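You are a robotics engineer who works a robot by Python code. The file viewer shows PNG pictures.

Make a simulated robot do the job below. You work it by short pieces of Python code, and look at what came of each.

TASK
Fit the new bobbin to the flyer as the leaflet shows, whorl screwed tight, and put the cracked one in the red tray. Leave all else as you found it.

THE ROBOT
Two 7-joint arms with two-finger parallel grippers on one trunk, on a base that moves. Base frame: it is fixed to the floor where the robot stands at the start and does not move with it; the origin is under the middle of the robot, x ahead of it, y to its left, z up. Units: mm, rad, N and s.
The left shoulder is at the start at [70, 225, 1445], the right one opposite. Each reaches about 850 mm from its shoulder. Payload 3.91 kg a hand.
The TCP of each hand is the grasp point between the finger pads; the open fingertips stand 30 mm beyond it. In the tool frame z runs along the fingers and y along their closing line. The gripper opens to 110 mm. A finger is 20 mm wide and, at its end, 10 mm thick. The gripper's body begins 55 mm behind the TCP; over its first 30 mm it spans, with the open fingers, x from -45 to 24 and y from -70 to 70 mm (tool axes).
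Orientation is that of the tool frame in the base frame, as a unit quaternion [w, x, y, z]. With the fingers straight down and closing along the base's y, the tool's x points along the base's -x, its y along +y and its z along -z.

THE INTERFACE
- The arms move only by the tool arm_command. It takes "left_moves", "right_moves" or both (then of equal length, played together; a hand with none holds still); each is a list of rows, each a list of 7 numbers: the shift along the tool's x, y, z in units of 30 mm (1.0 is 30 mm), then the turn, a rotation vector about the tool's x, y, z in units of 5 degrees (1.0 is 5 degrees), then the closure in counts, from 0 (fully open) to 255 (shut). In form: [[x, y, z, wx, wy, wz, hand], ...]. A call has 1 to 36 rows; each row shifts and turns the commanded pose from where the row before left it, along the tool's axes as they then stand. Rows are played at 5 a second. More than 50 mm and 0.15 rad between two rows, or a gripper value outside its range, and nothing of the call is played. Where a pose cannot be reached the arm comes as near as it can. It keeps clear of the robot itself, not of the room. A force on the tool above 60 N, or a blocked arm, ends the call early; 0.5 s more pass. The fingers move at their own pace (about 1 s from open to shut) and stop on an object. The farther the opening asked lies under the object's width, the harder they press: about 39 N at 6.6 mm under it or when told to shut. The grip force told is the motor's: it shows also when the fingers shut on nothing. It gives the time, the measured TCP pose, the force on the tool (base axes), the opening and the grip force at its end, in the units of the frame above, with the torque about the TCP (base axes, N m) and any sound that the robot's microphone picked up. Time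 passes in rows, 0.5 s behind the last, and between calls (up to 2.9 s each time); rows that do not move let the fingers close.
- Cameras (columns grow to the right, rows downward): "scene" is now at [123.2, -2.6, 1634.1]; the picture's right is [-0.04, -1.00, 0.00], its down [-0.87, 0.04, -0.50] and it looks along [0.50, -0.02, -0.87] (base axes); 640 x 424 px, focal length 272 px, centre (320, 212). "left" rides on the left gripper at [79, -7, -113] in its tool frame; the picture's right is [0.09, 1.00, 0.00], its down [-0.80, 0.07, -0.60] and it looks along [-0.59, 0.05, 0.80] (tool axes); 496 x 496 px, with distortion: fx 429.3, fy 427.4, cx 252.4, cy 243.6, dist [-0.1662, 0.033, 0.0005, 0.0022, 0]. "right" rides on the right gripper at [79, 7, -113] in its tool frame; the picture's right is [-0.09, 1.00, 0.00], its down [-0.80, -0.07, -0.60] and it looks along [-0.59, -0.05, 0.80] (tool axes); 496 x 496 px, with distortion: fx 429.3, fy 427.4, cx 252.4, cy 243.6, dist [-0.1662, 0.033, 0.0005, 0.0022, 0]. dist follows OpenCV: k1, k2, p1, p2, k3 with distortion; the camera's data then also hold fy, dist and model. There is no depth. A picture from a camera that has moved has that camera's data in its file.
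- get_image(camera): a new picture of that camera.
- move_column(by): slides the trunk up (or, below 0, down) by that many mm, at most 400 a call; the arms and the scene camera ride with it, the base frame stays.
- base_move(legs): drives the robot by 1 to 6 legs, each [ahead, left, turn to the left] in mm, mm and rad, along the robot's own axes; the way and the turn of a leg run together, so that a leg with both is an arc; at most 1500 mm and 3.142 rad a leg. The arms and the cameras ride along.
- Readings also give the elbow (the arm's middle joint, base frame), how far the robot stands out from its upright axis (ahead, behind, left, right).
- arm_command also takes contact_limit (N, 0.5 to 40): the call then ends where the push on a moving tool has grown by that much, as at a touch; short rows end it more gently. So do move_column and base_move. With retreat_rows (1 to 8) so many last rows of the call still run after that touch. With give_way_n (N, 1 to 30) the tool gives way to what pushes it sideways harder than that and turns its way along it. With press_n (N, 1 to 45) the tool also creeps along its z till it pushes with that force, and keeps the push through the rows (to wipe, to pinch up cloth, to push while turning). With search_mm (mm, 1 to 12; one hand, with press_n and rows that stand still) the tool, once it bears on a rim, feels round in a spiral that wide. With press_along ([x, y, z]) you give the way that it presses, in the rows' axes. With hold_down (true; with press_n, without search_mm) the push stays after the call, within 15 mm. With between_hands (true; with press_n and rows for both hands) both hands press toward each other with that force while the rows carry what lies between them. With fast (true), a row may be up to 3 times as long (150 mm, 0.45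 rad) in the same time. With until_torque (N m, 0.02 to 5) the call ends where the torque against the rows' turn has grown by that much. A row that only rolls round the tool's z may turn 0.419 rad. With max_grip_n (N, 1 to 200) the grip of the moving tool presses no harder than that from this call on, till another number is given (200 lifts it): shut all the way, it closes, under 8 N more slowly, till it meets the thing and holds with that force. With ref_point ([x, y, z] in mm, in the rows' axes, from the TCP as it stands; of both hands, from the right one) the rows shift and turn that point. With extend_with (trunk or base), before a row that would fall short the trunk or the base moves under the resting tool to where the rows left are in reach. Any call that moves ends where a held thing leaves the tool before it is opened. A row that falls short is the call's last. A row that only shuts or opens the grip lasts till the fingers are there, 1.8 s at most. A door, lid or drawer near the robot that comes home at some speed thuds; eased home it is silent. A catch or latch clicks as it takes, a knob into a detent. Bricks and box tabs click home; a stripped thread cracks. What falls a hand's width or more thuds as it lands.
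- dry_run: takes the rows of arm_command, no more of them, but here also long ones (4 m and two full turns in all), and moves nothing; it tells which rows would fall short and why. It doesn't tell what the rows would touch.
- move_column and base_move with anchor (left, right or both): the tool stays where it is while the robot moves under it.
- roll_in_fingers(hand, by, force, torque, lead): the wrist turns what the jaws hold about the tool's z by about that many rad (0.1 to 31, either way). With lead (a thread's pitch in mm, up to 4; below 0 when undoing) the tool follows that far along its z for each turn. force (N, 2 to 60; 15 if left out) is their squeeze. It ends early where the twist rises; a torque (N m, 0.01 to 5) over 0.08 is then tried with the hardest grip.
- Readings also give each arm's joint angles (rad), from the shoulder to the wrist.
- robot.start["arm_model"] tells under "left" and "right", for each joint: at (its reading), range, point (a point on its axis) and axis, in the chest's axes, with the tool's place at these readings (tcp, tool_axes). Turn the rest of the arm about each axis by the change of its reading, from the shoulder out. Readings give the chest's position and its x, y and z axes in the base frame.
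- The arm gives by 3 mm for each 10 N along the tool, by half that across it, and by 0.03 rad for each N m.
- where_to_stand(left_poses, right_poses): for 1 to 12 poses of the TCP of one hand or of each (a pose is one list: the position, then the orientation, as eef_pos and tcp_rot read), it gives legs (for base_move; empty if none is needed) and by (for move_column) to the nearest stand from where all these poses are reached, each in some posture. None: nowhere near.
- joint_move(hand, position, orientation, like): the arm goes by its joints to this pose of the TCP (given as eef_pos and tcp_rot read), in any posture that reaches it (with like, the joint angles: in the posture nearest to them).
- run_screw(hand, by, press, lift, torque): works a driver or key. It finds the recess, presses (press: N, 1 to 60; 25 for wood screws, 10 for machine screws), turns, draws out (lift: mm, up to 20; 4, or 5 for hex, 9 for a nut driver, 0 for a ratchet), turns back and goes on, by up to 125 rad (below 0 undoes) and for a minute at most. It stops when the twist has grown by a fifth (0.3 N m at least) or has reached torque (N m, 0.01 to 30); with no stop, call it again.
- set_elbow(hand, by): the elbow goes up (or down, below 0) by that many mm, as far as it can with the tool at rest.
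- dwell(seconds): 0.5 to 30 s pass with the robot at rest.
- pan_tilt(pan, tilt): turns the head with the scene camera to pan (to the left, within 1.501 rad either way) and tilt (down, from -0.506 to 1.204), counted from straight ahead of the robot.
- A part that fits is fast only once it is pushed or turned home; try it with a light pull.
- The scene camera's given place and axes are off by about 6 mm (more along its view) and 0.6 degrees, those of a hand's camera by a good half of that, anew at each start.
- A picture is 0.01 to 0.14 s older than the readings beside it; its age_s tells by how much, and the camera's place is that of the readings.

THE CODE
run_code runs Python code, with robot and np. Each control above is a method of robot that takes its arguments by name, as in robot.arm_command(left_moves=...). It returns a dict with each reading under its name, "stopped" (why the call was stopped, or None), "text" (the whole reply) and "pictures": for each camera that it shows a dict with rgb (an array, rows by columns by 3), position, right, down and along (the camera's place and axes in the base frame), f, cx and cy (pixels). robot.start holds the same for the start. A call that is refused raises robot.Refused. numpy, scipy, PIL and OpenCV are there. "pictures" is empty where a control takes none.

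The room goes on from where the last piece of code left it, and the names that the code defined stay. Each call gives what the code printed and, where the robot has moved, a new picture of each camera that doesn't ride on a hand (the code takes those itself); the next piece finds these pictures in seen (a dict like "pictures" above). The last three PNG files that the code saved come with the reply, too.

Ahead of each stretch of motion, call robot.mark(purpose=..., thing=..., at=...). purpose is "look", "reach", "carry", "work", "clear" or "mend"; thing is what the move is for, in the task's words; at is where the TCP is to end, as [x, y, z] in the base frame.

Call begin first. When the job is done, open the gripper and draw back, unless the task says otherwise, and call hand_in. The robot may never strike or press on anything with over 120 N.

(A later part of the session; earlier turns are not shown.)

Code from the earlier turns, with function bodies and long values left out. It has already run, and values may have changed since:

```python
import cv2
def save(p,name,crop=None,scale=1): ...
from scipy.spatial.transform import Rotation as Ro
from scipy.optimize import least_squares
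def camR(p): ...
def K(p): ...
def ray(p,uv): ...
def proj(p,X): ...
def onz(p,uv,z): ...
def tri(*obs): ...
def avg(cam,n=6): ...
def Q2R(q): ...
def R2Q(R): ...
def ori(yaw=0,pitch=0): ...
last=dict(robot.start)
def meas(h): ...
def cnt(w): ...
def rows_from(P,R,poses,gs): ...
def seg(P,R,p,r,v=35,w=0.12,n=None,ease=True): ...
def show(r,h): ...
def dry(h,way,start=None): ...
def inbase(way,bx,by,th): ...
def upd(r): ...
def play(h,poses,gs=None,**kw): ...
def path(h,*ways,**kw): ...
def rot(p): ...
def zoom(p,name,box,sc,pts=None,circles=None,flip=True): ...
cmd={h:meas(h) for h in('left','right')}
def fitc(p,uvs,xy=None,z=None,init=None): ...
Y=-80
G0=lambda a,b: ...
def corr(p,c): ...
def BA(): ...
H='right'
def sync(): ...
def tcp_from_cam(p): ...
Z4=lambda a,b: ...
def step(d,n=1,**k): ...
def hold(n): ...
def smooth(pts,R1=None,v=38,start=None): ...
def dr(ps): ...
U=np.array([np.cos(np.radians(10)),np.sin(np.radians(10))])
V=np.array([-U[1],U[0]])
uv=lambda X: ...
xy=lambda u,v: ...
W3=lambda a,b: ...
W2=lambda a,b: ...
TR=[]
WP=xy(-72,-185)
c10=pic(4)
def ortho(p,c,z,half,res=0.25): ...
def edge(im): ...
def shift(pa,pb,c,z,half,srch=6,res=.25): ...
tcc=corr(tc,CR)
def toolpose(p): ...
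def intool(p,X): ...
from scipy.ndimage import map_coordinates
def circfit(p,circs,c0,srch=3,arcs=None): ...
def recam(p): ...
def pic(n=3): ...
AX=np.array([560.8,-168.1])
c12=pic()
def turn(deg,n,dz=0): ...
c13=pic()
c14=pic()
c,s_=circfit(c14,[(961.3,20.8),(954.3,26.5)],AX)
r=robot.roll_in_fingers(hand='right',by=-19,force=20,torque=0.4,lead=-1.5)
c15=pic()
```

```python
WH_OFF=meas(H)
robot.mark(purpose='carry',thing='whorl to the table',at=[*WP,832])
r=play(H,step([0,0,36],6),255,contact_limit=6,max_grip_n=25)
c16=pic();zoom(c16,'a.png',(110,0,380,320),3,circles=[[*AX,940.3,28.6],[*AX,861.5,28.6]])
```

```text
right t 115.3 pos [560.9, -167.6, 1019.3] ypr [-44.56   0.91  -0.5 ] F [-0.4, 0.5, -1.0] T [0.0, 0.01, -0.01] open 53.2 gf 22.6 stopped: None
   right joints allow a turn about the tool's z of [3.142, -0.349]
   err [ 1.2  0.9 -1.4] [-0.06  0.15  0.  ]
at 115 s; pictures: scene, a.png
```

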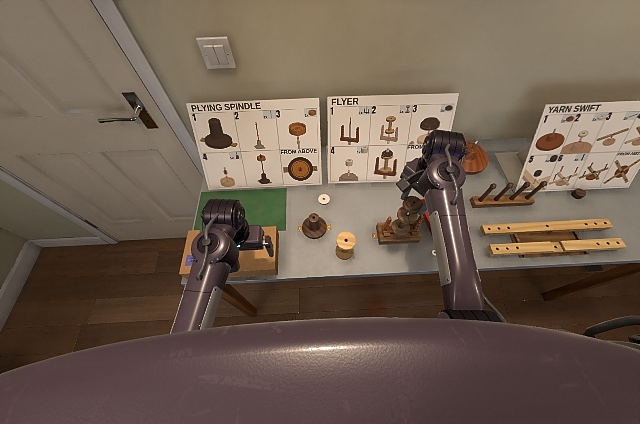

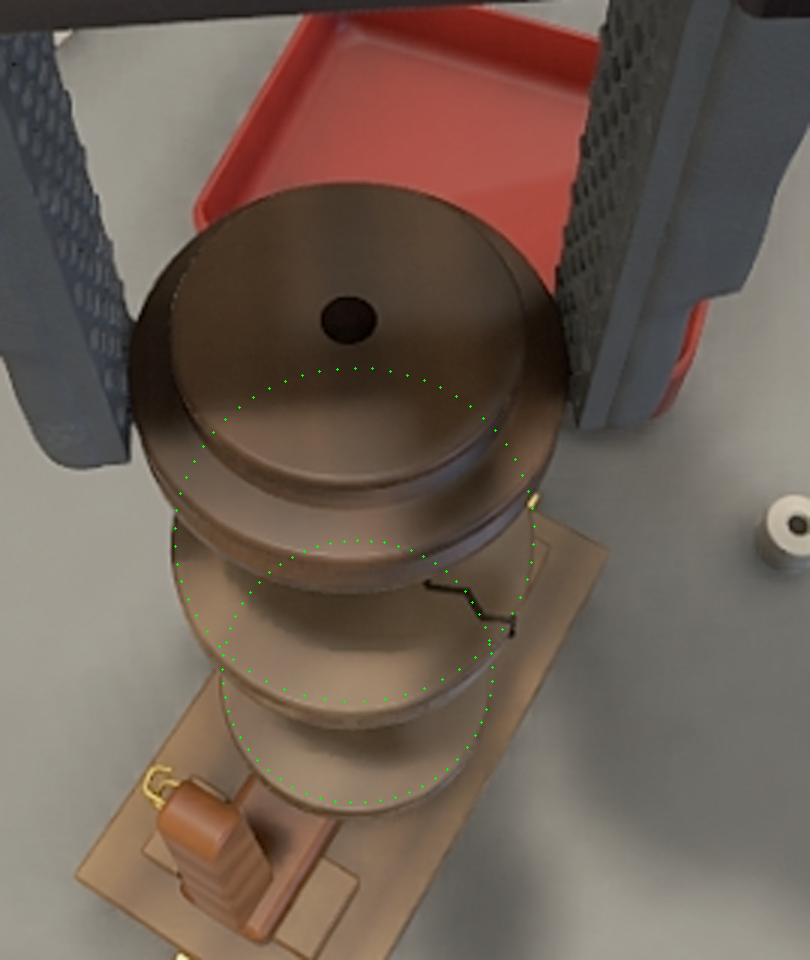

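```python
sync()
ps=smooth([[*xy(-6,-12),1028],[*xy(-35,-80),1020],[*xy(-68,-172),950],[*WP,890],[*WP,840]],R1=ori(Y),v=36)
r=play(H,ps)
r=play(H,step([0,0,-13],8),contact_limit=3)
c17=pic();save(rot(c17),'a.png',(0,150,496,496),2)
```

```text
right t 118.4 pos [522.2, -361.8, 841.3] ypr [-79.93  -0.01   0.16] F [0.4, 0.2, -0.1] T [0.0, 0.02, 0.05] open 53.2 gf 23.7 stopped: None
   right joints allow a turn about the tool's z of [4.363, -6.283]
   err [0.18 0.49 1.3 ] [ 0.01 -0.16  0.07]
right t 120.3 pos [521.1, -362.4, 834.5] ypr [-79.93  -0.01   0.16] F [0.1, 0.4, -0.7] T [0.02, -0.01, 0.0] open 53.2 gf 22.7 stopped: stopped in row 7 (right hand): the force on the tool changed by as much as was asked; the commanded pose now lies on the row's line, as far along as the tool got
   right joints allow a turn about the tool's z of [4.363, -6.283]
   stopped in row 7 (right hand) the force on the tool changed by as much as was asked; the commanded pose now lies on the row's line, as far along as the tool got
   err [-0.92 -0.11  7.5 ] [ 0.01 -0.16  0.07]
at 120 s; pictures: scene, a.png
```

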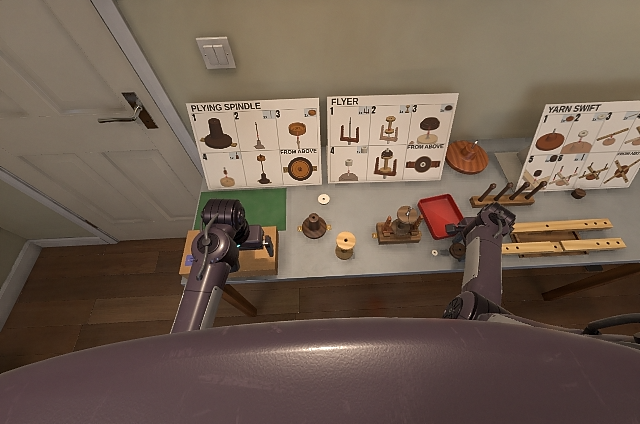

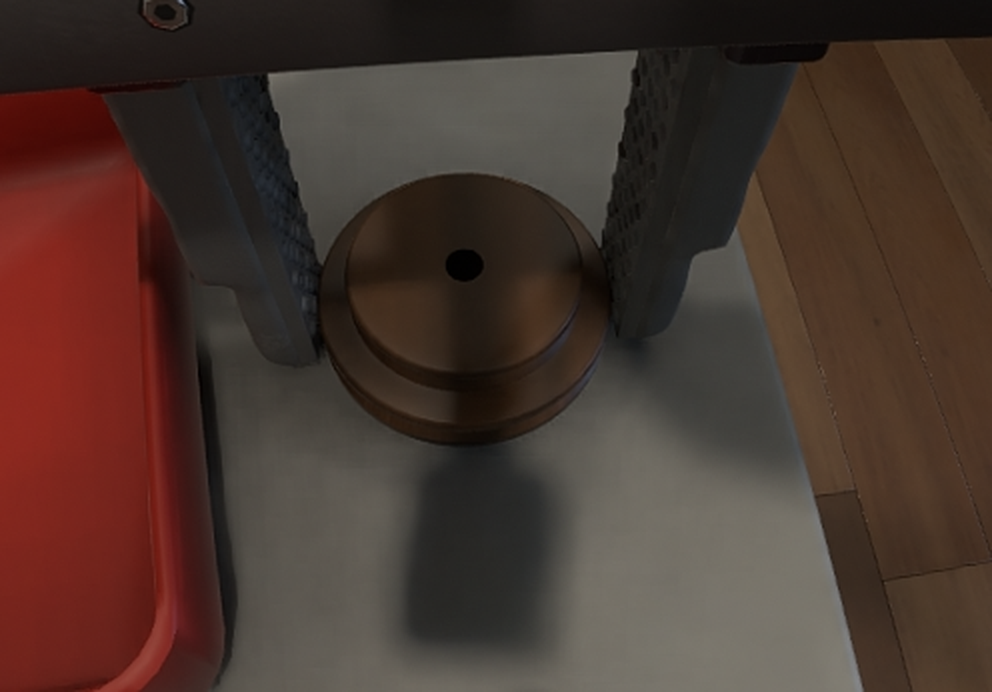

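```python
for q in ((150,180),(198,400),(222,640)): print(intool(c17,onz(c17,W3(*q),831)))
o,v=ray(tcc,W3(160,222));print('finger outer',o+v*(10-o[0])/v[0]); o,v=ray(tcc,W3(192,282));print(o+v*(10-o[0])/v[0])
WH_T=meas(H)
robot.mark(purpose='clear',thing='whorl',at=[*WP,860])
r=play(H,hold(2)+step([0,0,26],2),cnt(63))
c18=pic();c,s_=circfit(c18,[(817.4,20.8),(810.4,26.5)],WP);print(c,intool(c18,[*c,810]));WPm=c
zoom(c18,'b.png',(110,50,380,320),3,circles=[[*c,817.4,20.8],[*c,810.4,26.5]])
robot.mark(purpose='reach',thing='cracked bobbin',at=[*AX,953])
ps=smooth([[*WP,895],[*xy(-66,-168),955],[*xy(-32,-75),1018],[*xy(-5,-10),1018],[560.6,-168.2,995]],R1=ori(Y),v=38)
r=play(H,ps,[cnt(63)]*2+[cnt(74)]*(len(ps)-2))
c19=pic();c,s_=circfit(c19,[(940.3,28.4)],AX);print(c,intool(c19,[*c,940]))
Z19=zoom(c19,'a.png',(140,0,360,260),4,pts=[[*c,978.5]],circles=[[*c,940.3,28.4],[*c,861.5,28.4]])
```

```text
[-14.69  54.22   3.66]
[27.89 40.98  3.61]
[62.05 35.15  3.58]
finger outer [ 10.    42.51 -16.95]
[10.   42.48 -0.83]
right t 122.0 pos [521.7, -361.9, 861.5] ypr [-79.86  -0.01   0.16] F [-0.2, 0.3, 0.3] T [0.01, 0.01, 0.01] open 63.1 gf 0.0 stopped: None
   right joints allow a turn about the tool's z of [4.363, -6.283]
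   err [0.6 0.5 1. ] [-0.    0.    0.07]
[ 522.92 -363.09] [-1.38  0.84 51.5 ]
right t 124.8 pos [560.9, -166.8, 996.7] ypr [-79.93   0.     0.  ] F [-0.2, 0.4, -0.2] T [-0.03, 0.02, 0.02] open 74.0 gf 0.1 stopped: None
   right joints allow a turn about the tool's z of [2.618, -1.047]
   err [0.3 1.4 1.7] [0.   0.   0.07]
[ 561.1 -168.7] [-1.91 -0.14 56.7 ]
at 125 s; pictures: scene, b.png, a.png
```

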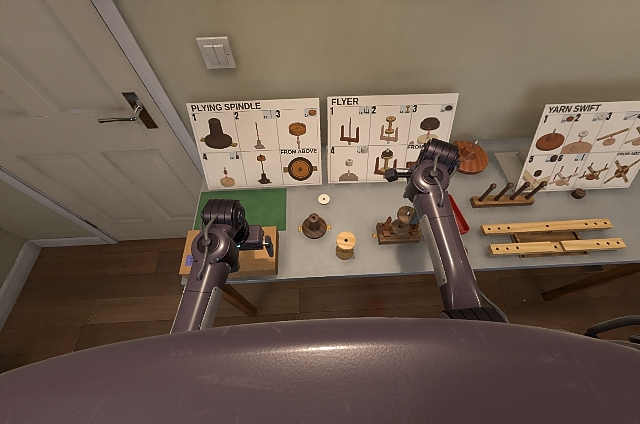

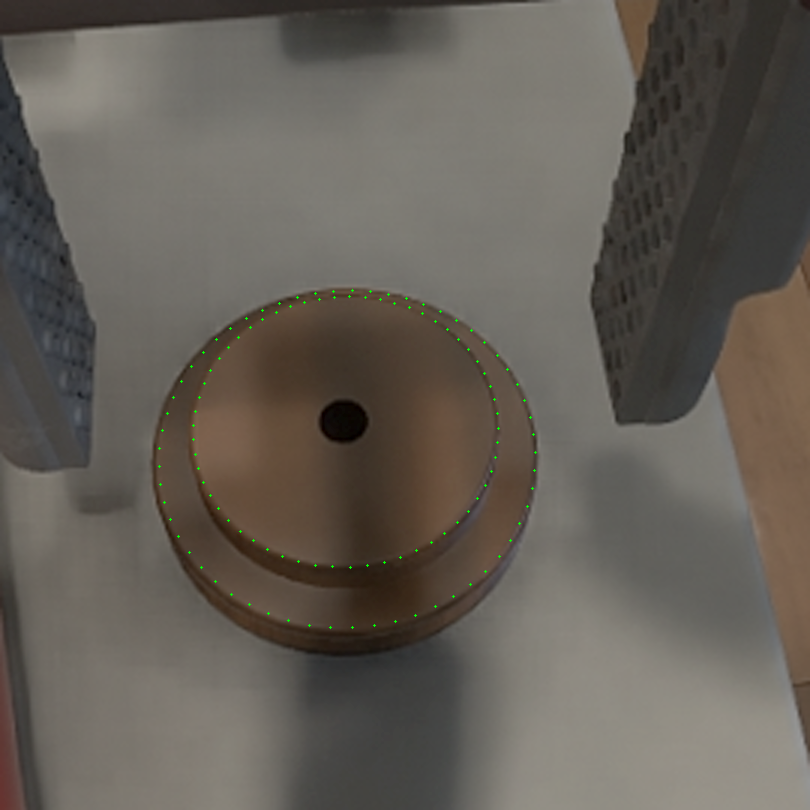

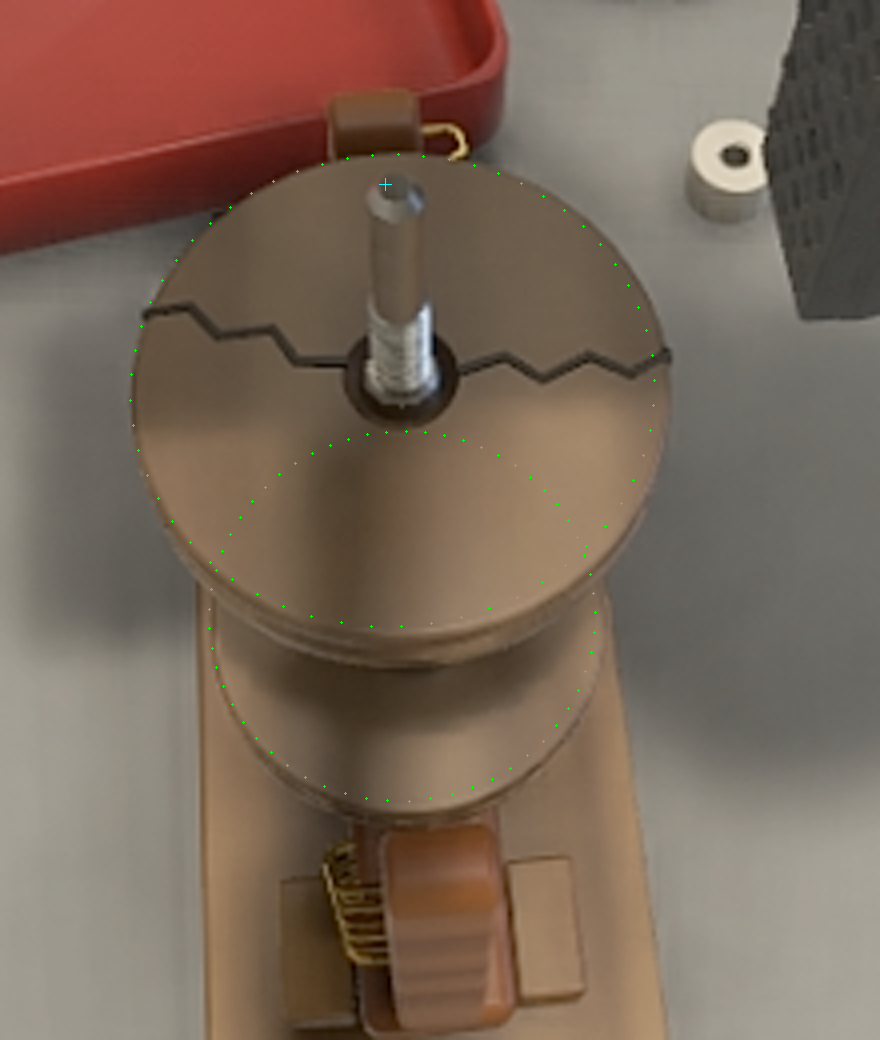

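```python
c10r=recam(c10)
print('tray',shift(c10r,c19,TR[0][:2]+[8,-5],830,14),'lug',shift(c10r,c19,[537,-130],842,9),'tray far',shift(c10r,c19,TR[1][:2]+[5,5],830,14))
TC=np.mean(TR,0)[:2]
print(dry(H,[([560.6,-168.6,957],ori(Y)),([560.6,-168.6,1030],ori(Y)),([560.6,-168.6,1060],ori(Y)),([560.6,-168.6,1093],ori(Y)),([600,-250,1093],ori(Y)),([*TC,1020],ori(Y)),([*TC,905],ori(Y))]))
print(last['right_joint angles'],last['right_elbow'],TC,uv(TC))
```

```text
tray (array([ 0. , -1.5]), 0.95) lug (array([-0.25, -0.5 ]), 0.92) tray far (array([-2.75,  4.  ]), 0.89)
every row is in reach
[0.201, 0.075, -0.044, 1.508, 0.562, -1.728, 1.044] [207.2, -198.9, 1153.6] [ 639.76 -317.67] [  51.79 -161.01]
at 125 s; pictures: scene
```

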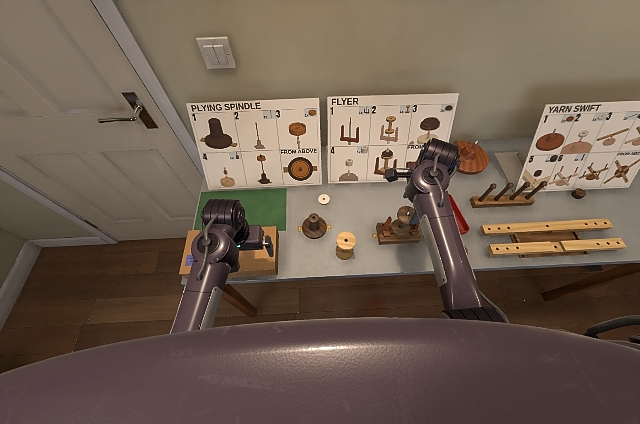

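```python
def tshift(dx,dy): return np.r_[dx*V+dy*U,0]
P,R=cmd[H];tgt=P+tshift(-1.3,-0.5);tgt[2]=955.5
r=play(H,path(H,(tgt,ori(Y),dict(n=4))))
c20=pic();c,s_=circfit(c20,[(940.3,28.4)],AX);print(c,intool(c20,[*c,940]))
r=play(H,hold(5),255,max_grip_n=25)
OB_G=meas(H);OB_C=cmd[H]
c21=pic();c,s_=circfit(c21,[(940.3,28.4)],AX);print(c,intool(c21,[*c,940]))
Z21=zoom(c21,'a.png',(110,0,380,320),3,pts=[[*c,978.5]],circles=[[*c,940.3,28.4],[*c,861.5,28.4]])
```

```text
right t 126.1 pos [561.1, -168.0, 955.4] ypr [-79.93   0.     0.  ] F [0.1, -0.2, 0.0] T [-0.01, 0.01, 0.04] open 74.0 gf 0.0 stopped: None
   right joints allow a turn about the tool's z of [2.967, -5.76]
   err [ 0.77  1.57 -0.1 ] [-0.   -0.    0.07]
[ 560.3 -166.3] [ 1.81 -0.49 15.4 ]
right t 128.0 pos [561.5, -168.5, 955.8] ypr [-79.93   0.06   0.25] F [-0.5, 0.3, -0.5] T [0.04, 0.0, 0.05] open 56.9 gf 22.4 stopped: None
   left_mean force [-0.02, -0.12, 0.11]
   right_mean force [0.11, 0.27, 0.01]
   right joints allow a turn about the tool's z of [2.967, -5.76]
   err [1.17 1.07 0.3 ] [ 0.1  -0.24  0.07]
[ 561.1 -166.6] [ 1.92 -0.13 15.8 ]
at 128 s; pictures: scene, a.png
```

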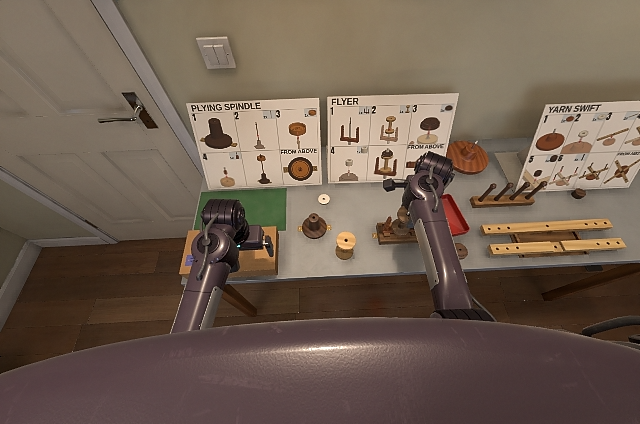

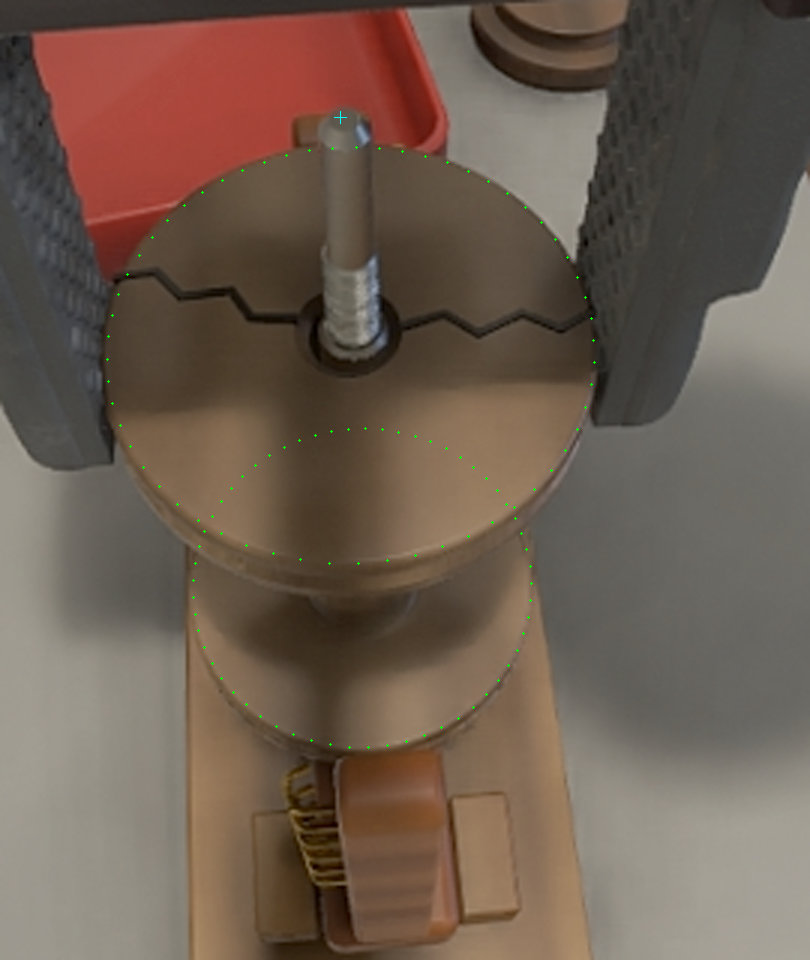

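```python
robot.mark(purpose='carry',thing='cracked bobbin to the red tray',at=[*TC,907])
r=play(H,step([0,0,60],8),contact_limit=6)
c22=pic(2)
zoom(c22,'a.png',(110,0,380,320),3,pts=[[534.3,-138.4,842.3],[543.3,-136.8,842.8],[531.3,-119.3,842]])
s4=avg('scene',3);zoom(s4,'b.png',(350,170,470,260),8,flip=False)
```

```text
right t 130.8 pos [559.8, -167.8, 1015.0] ypr [-80.02   0.06   0.25] F [-1.0, 0.1, -0.3] T [-0.01, 0.03, 0.02] open 56.9 gf 22.5 stopped: None
   right joints allow a turn about the tool's z of [2.443, -1.047]
   err [-0.53  1.77 -0.5 ] [ 0.1  -0.24 -0.02]
at 131 s; pictures: scene, a.png, b.png
```

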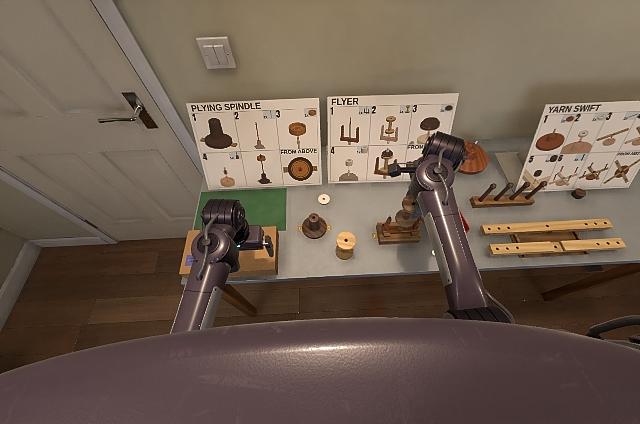

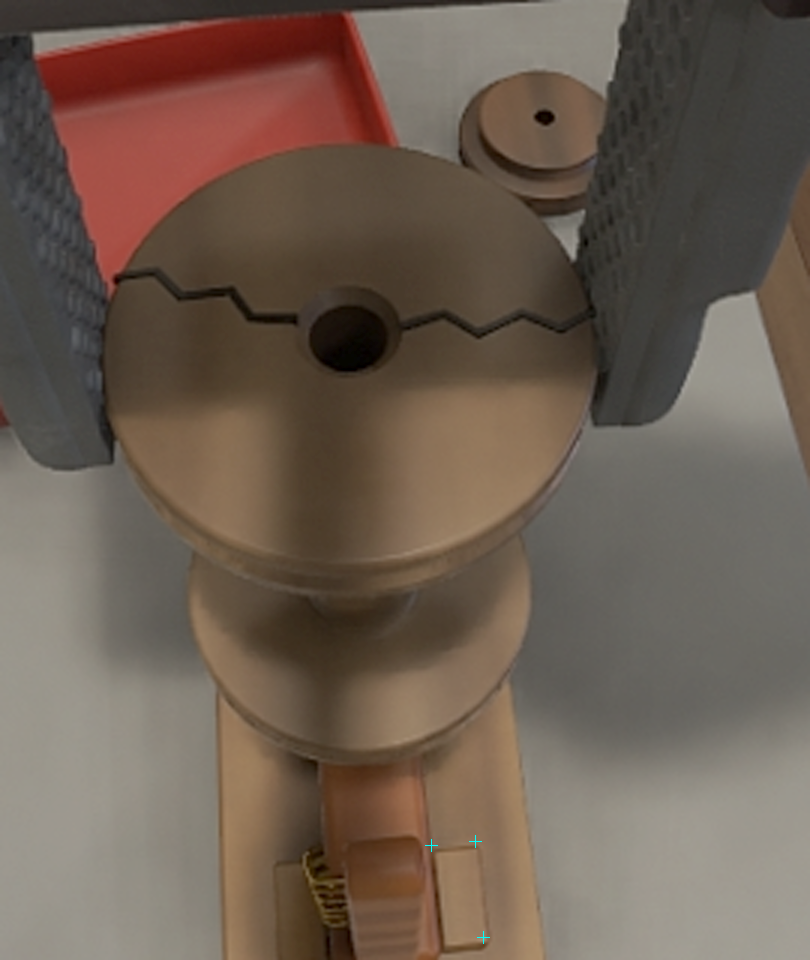

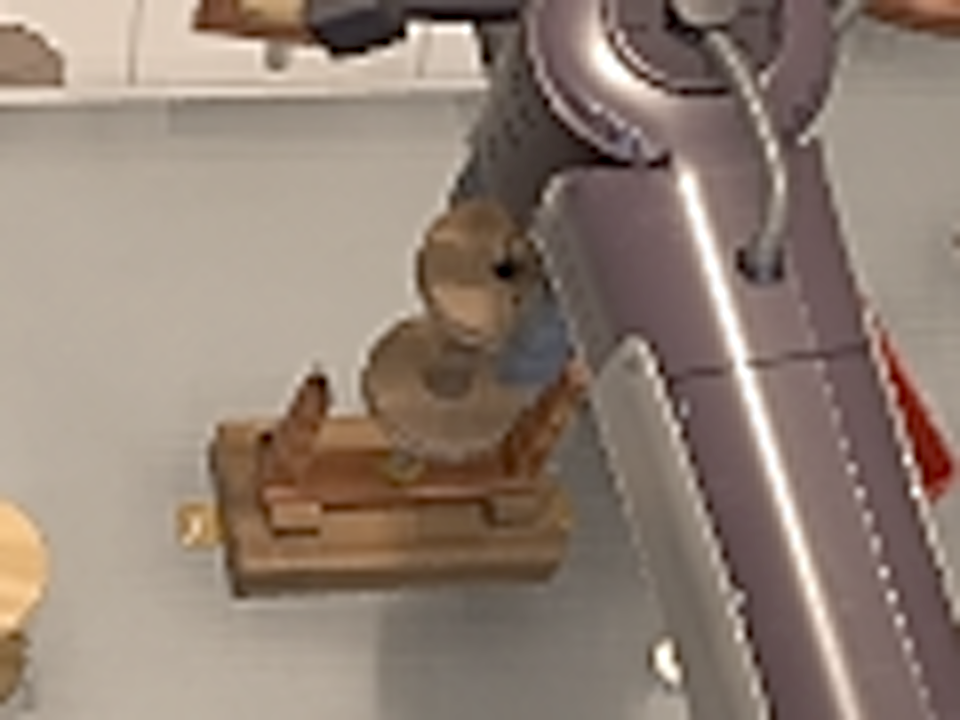

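```python
r=play(H,step([0,0,76],8),contact_limit=6)
OB_TOP=meas(H);OB_TOPC=cmd[H];print(last['right_joint angles'],last['right_elbow'])
c23=pic(4)
zoom(c23,'a.png',(110,0,380,320),3,pts=[[534.3,-138.4,842.3],[543.3,-136.8,842.8],[531.3,-119.3,842]])
s4=avg('scene',3);zoom(s4,'b.png',(350,160,470,250),8,flip=False)
TP=xy(45,-160)
ps=smooth([[*xy(12,-45),1093],[*xy(36,-130),1050],[*TP,975],[*TP,914]],v=36);dr(ps)
```

```text
right t 134.2 pos [560.8, -169.0, 1091.1] ypr [-79.93   0.06   0.25] F [-0.5, 0.3, 0.1] T [0.03, -0.01, 0.01] open 56.9 gf 22.0 stopped: None
   right joints allow a turn about the tool's z of [1.92, -0.698]
   err [ 0.47  0.57 -0.4 ] [ 0.1  -0.24  0.07]
[0.26, 0.202, -0.112, 1.712, 0.559, -2.005, 1.115] [232.8, -233.2, 1167.4]
12 every row is in reach
at 134 s; pictures: scene, a.png, b.png
```

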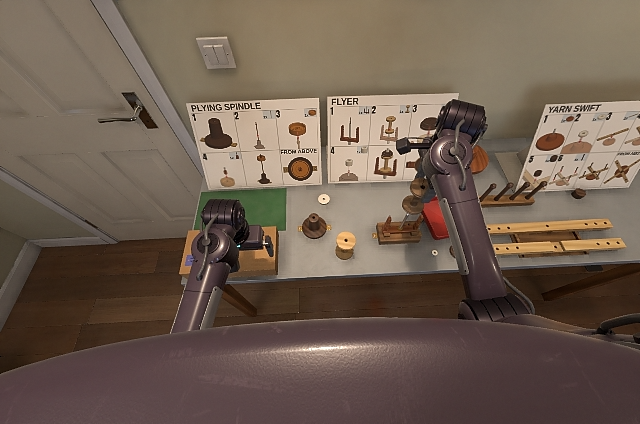

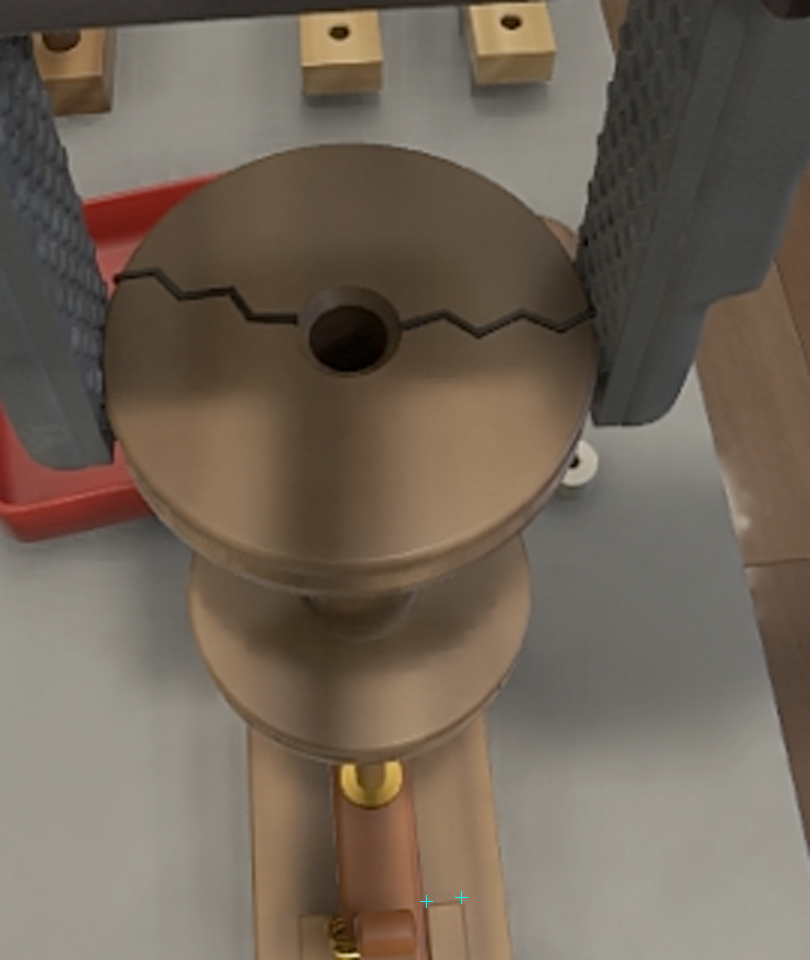

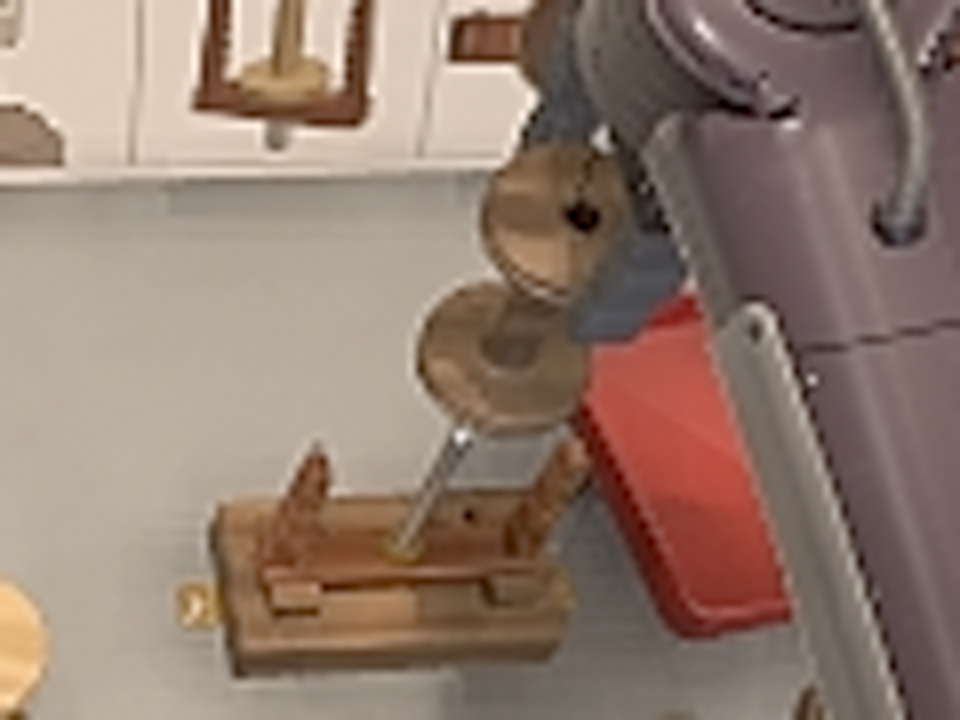

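```python
r=play(H,ps)
r=play(H,step([0,0,-15],9),contact_limit=3)
c24=pic();save(rot(c24),'a.png',(0,150,496,496),2)
print(last['right_joint angles'],last['right_elbow'],last['chest position'])
```

```text
right t 137.0 pos [635.3, -317.1, 915.3] ypr [-80.02  -0.18   0.15] F [-0.4, 0.1, -0.5] T [0.02, 0.03, 0.0] open 56.9 gf 22.7 stopped: None
   right joints allow a turn about the tool's z of [4.189, -6.283]
   err [2.4  0.76 1.3 ] [-0.15 -0.18 -0.02]
right t 138.5 pos [634.9, -316.9, 908.7] ypr [-80.02  -0.18   0.15] F [-0.2, -0.7, 0.8] T [0.03, -0.02, -0.03] open 56.9 gf 22.9 stopped: stopped in row 5 (right hand): the force on the tool changed by as much as was asked; the commanded pose now lies on the row's line, as far along as the tool got
   right joints allow a turn about the tool's z of [4.189, -6.283]
   stopped in row 5 (right hand) the force on the tool changed by as much as was asked; the commanded pose now lies on the row's line, as far along as the tool got
   err [2.   0.96 9.7 ] [-0.15 -0.18 -0.02]
[0.546, 0.154, 0.401, 0.785, 0.354, -1.325, 0.805] [302.5, -216.3, 1200.7] [23.9, 16.3, 1444.8]
at 139 s; pictures: scene, a.png
```

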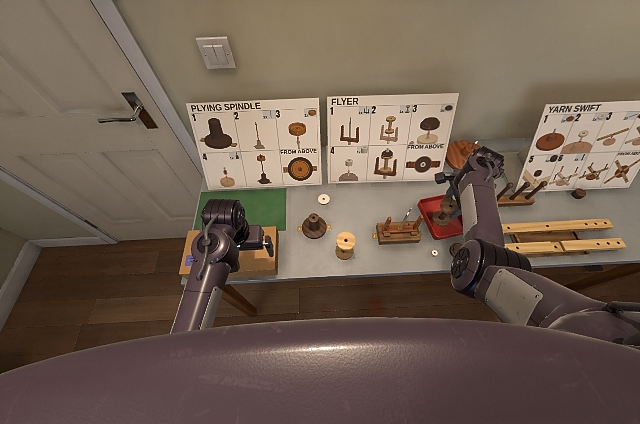

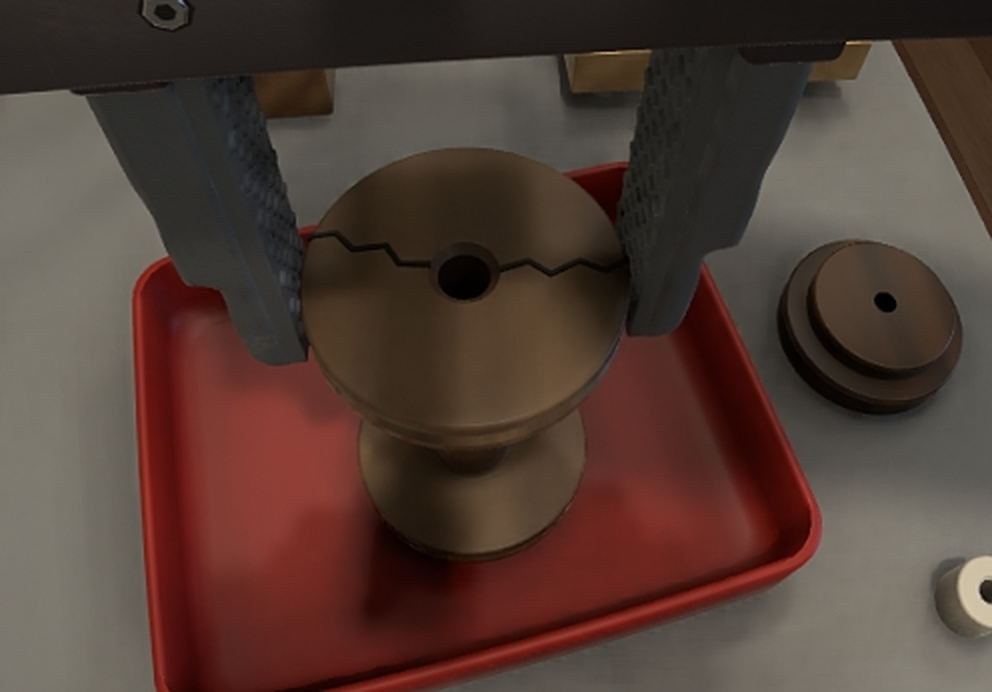

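```python
robot.mark(purpose='clear',thing='cracked bobbin',at=[*TP,945])
r=play(H,hold(2)+step([0,0,36],2),cnt(74))
NB=np.array([480.3,2.3])
ps=smooth([[*xy(40,-140),1005],[*xy(15,-50),1042],[*xy(-20,70),1040],[*xy(-46,170),990],[*NB,945]],R1=ori(Y),v=44)
ps2=seg(*ps[-1],[*NB,904],ori(Y),n=2)
ps3=smooth([[*NB,950],[*xy(-38,135),1040],[*xy(-15,55),1090],[*AX,1091]],start=ps2[-1],v=40)
dr(ps+ps2+ps3);print(uv(NB))
```

```text
right t 140.2 pos [634.4, -317.3, 946.2] ypr [-79.93  -0.18   0.15] F [-0.4, 0.1, -0.3] T [0.03, -0.01, -0.02] open 73.9 gf 0.0 stopped: None
   right joints allow a turn about the tool's z of [4.189, -6.283]
   err [-0.5 -0.4  1.5] [-0.    0.    0.09]
28 every row is in reach
[-49.69 181.79]
at 140 s; pictures: scene
```

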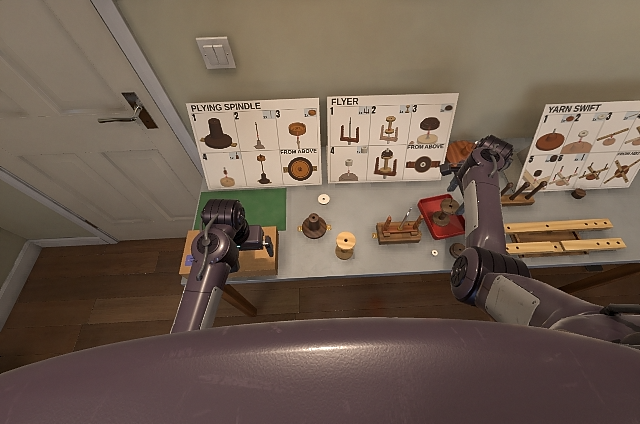

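```python
robot.mark(purpose='reach',thing='new bobbin',at=[*NB,904])
sync()
ps=smooth([[*xy(40,-140),1005],[*xy(15,-50),1042],[*xy(-20,70),1040],[*xy(-46,170),990],[*NB,935]],R1=ori(Y),v=44)
r=play(H,ps)
c25=pic();c,s_=circfit(c25,[(888,28.4)],NB,srch=5);print(c,intool(c25,[*c,888]))
cb,_=circfit(c25,[(809,28.4)],NB,srch=5,arcs=lambda d:(d>20)&(d<180));print(cb,intool(c25,[*cb,809]))
Z25=zoom(c25,'a.png',(140,0,360,260),4,pts=[[*c,888]],circles=[[*c,888,28.4],[*c,809,28.4]])
print(last['right_joint angles'],last['right_elbow'])
```

```text
right t 144.4 pos [480.9, 3.1, 936.7] ypr [-80.02   0.07   0.09] F [1.0, -0.8, -0.7] T [-0.04, -0.02, -0.02] open 73.9 gf 0.0 stopped: None
   right joints allow a turn about the tool's z of [0.873, -6.283]
   err [0.6 0.8 1.7] [ 0.09 -0.07 -0.02]
[480.9   1. ] [-2.13 -0.44 48.7 ]
[479.9   5.4] [  2.27  -0.78 127.7 ]
[0.103, -0.058, -0.442, 1.447, 0.693, -1.559, 1.323] [172.1, -160.3, 1150.2]
at 144 s; pictures: scene, a.png
```

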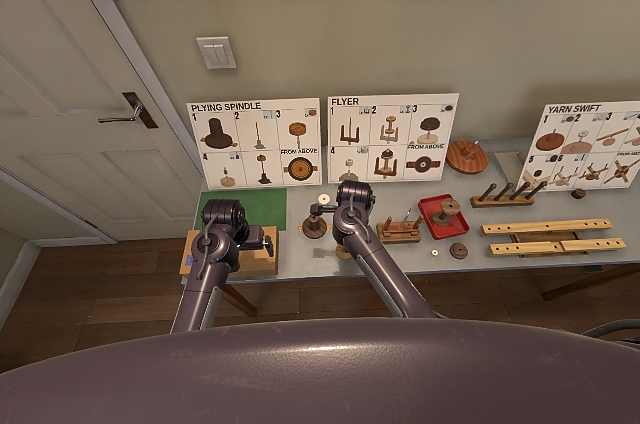

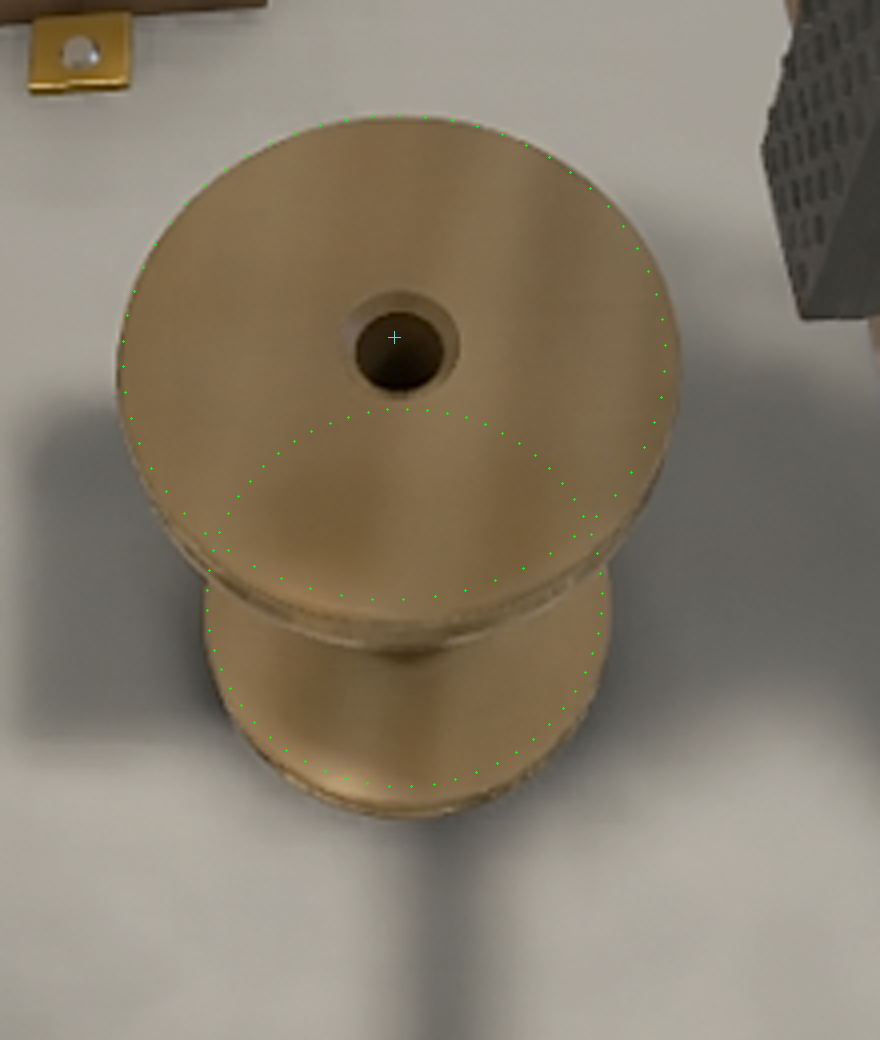

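```python
def edgepts(p,cam,c,rad,tdeg,w=1.5,sign=0):
    im=cv2.GaussianBlur(np.log(p['rgb'].astype(np.float32)+10),(0,0),0.6);out=[]
    d=np.arange(-w,w+.01,.05)
    for t in np.radians(tdeg):
        q=proj(cam,np.c_[c[0]+(rad+d)*np.cos(t),c[1]+(rad+d)*np.sin(t),np.full(len(d),c[2])])
        v=np.array([map_coordinates(im[...,k],[q[:,1],q[:,0]],order=3,prefilter=False) for k in range(3)])
        g=np.linalg.norm(np.gradient(v,axis=1),axis=0);out.append(q[g.argmax()])
    return np.array(out)
def fit3(p,c0,rad,tdeg,fixz=False,w=1.5):
    c=np.array(c0,float)
    for it in range(3):
        q=edgepts(p,tcc,c,rad,tdeg,w if it==0 else min(w,.9));rs=[ray(tcc,x) for x in q];o=rs[0][0];D=np.array([x[1] for x in rs])
        def res(a):
            z=c0[2] if fixz else a[2];X=o+D*((z-o[2])/D[:,2])[:,None];return np.linalg.norm(X[:,:2]-a[:2],axis=1)-rad
        s=least_squares(res,c,loss='soft_l1',f_scale=.1);c=s.x
    return c,np.median(abs(s.fun)).round(2)
FAR=np.r_[np.arange(105,256,4)];ALL=np.r_[np.arange(75,286,4)]
for n,p,c0 in (('c20',c20,[1.8,-.5,15.4]),('c19',c19,[-1,-.5,55]),('c25',c25,[1,-1,44])):
    print(n,fit3(p,c0,28.6,ALL))
NEAR=np.arange(-60,61,4)
for n,p,c0 in (('c20',c20,[1.8,-.5,104.4]),('c23',c23,[1.8,-.5,104.4]),('c19',c19,[-1,-.5,144]),('c25',c25,[1,-1,133])):
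    print(n,fit3(p,c0,28.6,NEAR,fixz=True))
```

```text
c20 (array([ 2.75, -0.06, 13.65]), np.float64(0.05))
c19 (array([ 0.73, -0.9 , 52.47]), np.float64(0.05))
c25 (array([ 1.34, -0.77, 44.19]), np.float64(0.05))
c20 (array([ -0.52,  -0.35, 104.4 ]), np.float64(0.06))
c23 (array([  1.  ,   1.05, 104.4 ]), np.float64(0.35))
c19 (array([ -2.38,  -1.01, 144.  ]), np.float64(0.06))
c25 (array([ -0.9 ,  -1.25, 133.  ]), np.float64(0.15))
at 144 s; pictures: none, as the robot has not moved
```

```python
P,R=cmd[H];tgt=P+tshift(0.6,-0.85)+[0,0,-29.5]
ps=path(H,(tgt,ori(Y),dict(n=3)))
r=play(H,ps+[ps[-1]]*5,[cnt(74)]*4+[255]*4,max_grip_n=25)
c26=pic();print(fit3(c26,[.5,0,16.5],28.9,np.arange(115,246,4)),fit3(c26,[0,0,106],28.9,NEAR,fixz=True))
print('old',fit3(c21,[1.9,0,15.5],28.9,np.arange(115,246,4)),fit3(c21,[0,0,104.6],28.9,NEAR,fixz=True))
zoom(c26,'a.png',(110,0,380,320),3)
```

```text
right t 147.1 pos [480.8, 3.0, 906.4] ypr [-80.02  -0.06  -0.25] F [-0.3, -0.3, 0.3] T [0.02, -0.01, 0.02] open 55.6 gf 23.0 stopped: None
   left_mean force [0.22, -0.18, -0.2]
   right_mean force [0.14, -0.11, 0.02]
   right joints allow a turn about the tool's z of [0.175, -6.283]
   err [1.44 0.26 0.9 ] [-0.1   0.24 -0.02]
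(array([-0.45,  0.08, 16.04]), np.float64(0.04)) (array([ -0.53,  -0.24, 106.  ]), np.float64(0.2))
old (array([ 1.7 ,  0.09, 15.55]), np.float64(0.04)) (array([ -0.65,  -0.26, 104.6 ]), np.float64(0.09))
at 147 s; pictures: scene, a.png
```

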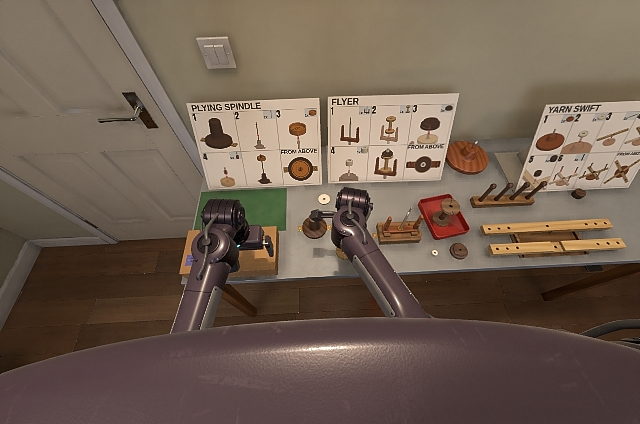

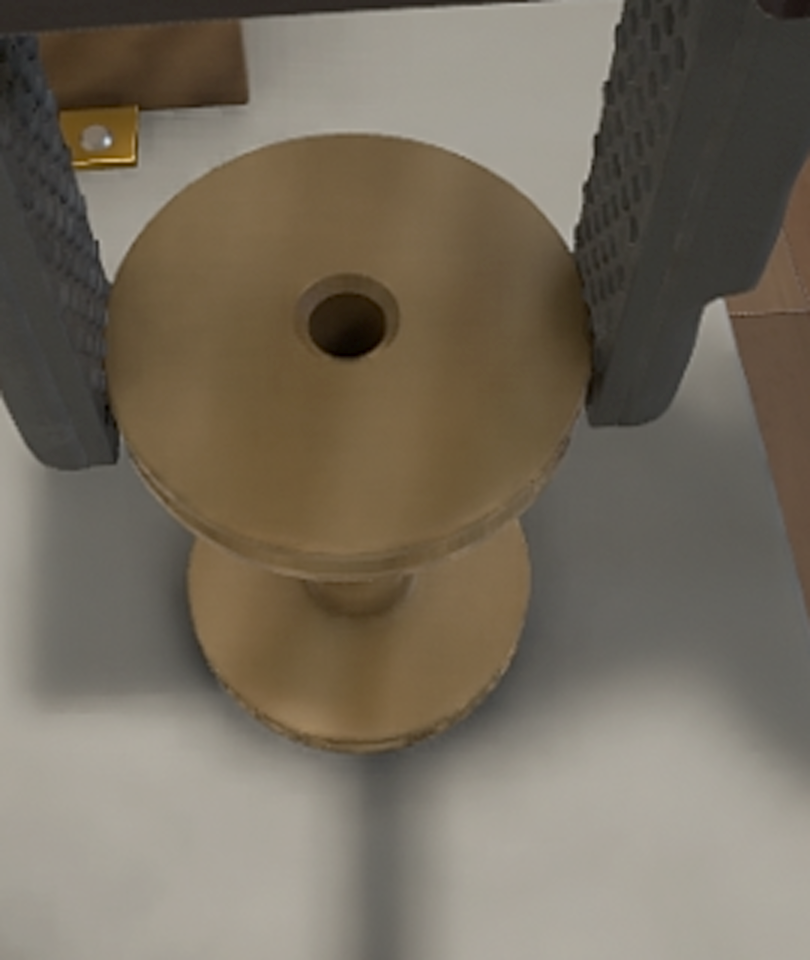

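```python
ps=smooth([[*NB,945],[*xy(-40,145),1030],[*xy(-18,70),1088],[560.0,-168.0,1092]],v=38);dr(ps)
for p,_ in ps: print(uv(p),round(p[2]))
```

```text
12 every row is in reach
[-50.44 182.33] 917
[-49.97 182.  ] 936
[-48.87 179.78] 961
[-46.22 169.65] 989
[-42.16 153.22] 1018
[-36.89 134.15] 1044
[-29.28 108.9 ] 1069
[-21.14  81.32] 1085
[-14.17  55.47] 1089
[-8.23 31.7 ] 1091
[-3.63 12.45] 1092
[-0.77  0.24] 1092
at 147 s; pictures: scene
```

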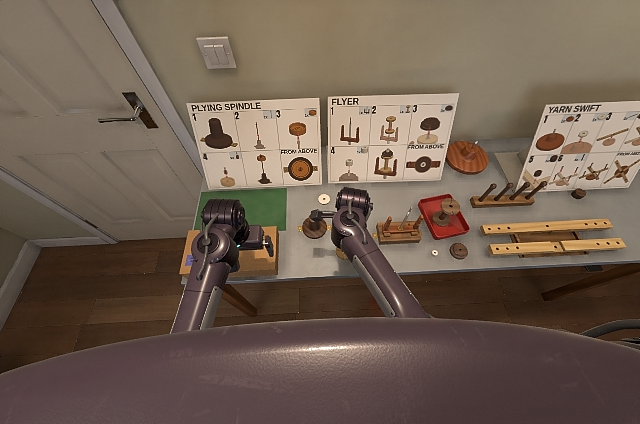

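```python
ps=smooth([[*NB,945],[*xy(-40,145),1032],[*xy(-20,75),1092],[*xy(-8,30),1098],[560.0,-168.0,1092]],v=36)
t=robot.dry_run(right_moves=rows_from(*cmd[H],ps,[255]*len(ps)))['text'];print(t)
if t.startswith('every'):
    robot.mark(purpose='carry',thing='new bobbin onto the flyer spindle',at=[*AX,957])
    r=play(H,ps);print(last['right_joint angles'],last['right_elbow'])
    c27=pic(4);print(fit3(c27,[.5,0,16.5],28.9,np.arange(115,246,4)))
    Za=zoom(c23,'a.png',(180,0,330,150),6);Zb=zoom(c27,'b.png',(180,0,330,150),6)
    s5=avg('scene',3);zoom(s5,'c.png',(350,160,470,250),8,flip=False)
```

```text
every row is in reach
right t 150.7 pos [559.9, -169.3, 1093.0] ypr [-80.02  -0.06  -0.25] F [-0.8, 0.6, -0.4] T [0.02, 0.03, 0.03] open 55.6 gf 23.3 stopped: None
   right joints allow a turn about the tool's z of [1.92, -0.873]
   err [-0.1 -1.3  1. ] [-0.1   0.24 -0.02]
[0.239, 0.105, 0.019, 1.733, 0.241, -1.988, 1.306] [223.2, -208.7, 1159.0]
(array([-0.29,  0.14, 15.77]), np.float64(0.05))
at 151 s; pictures: scene, a.png, b.png, c.png
```

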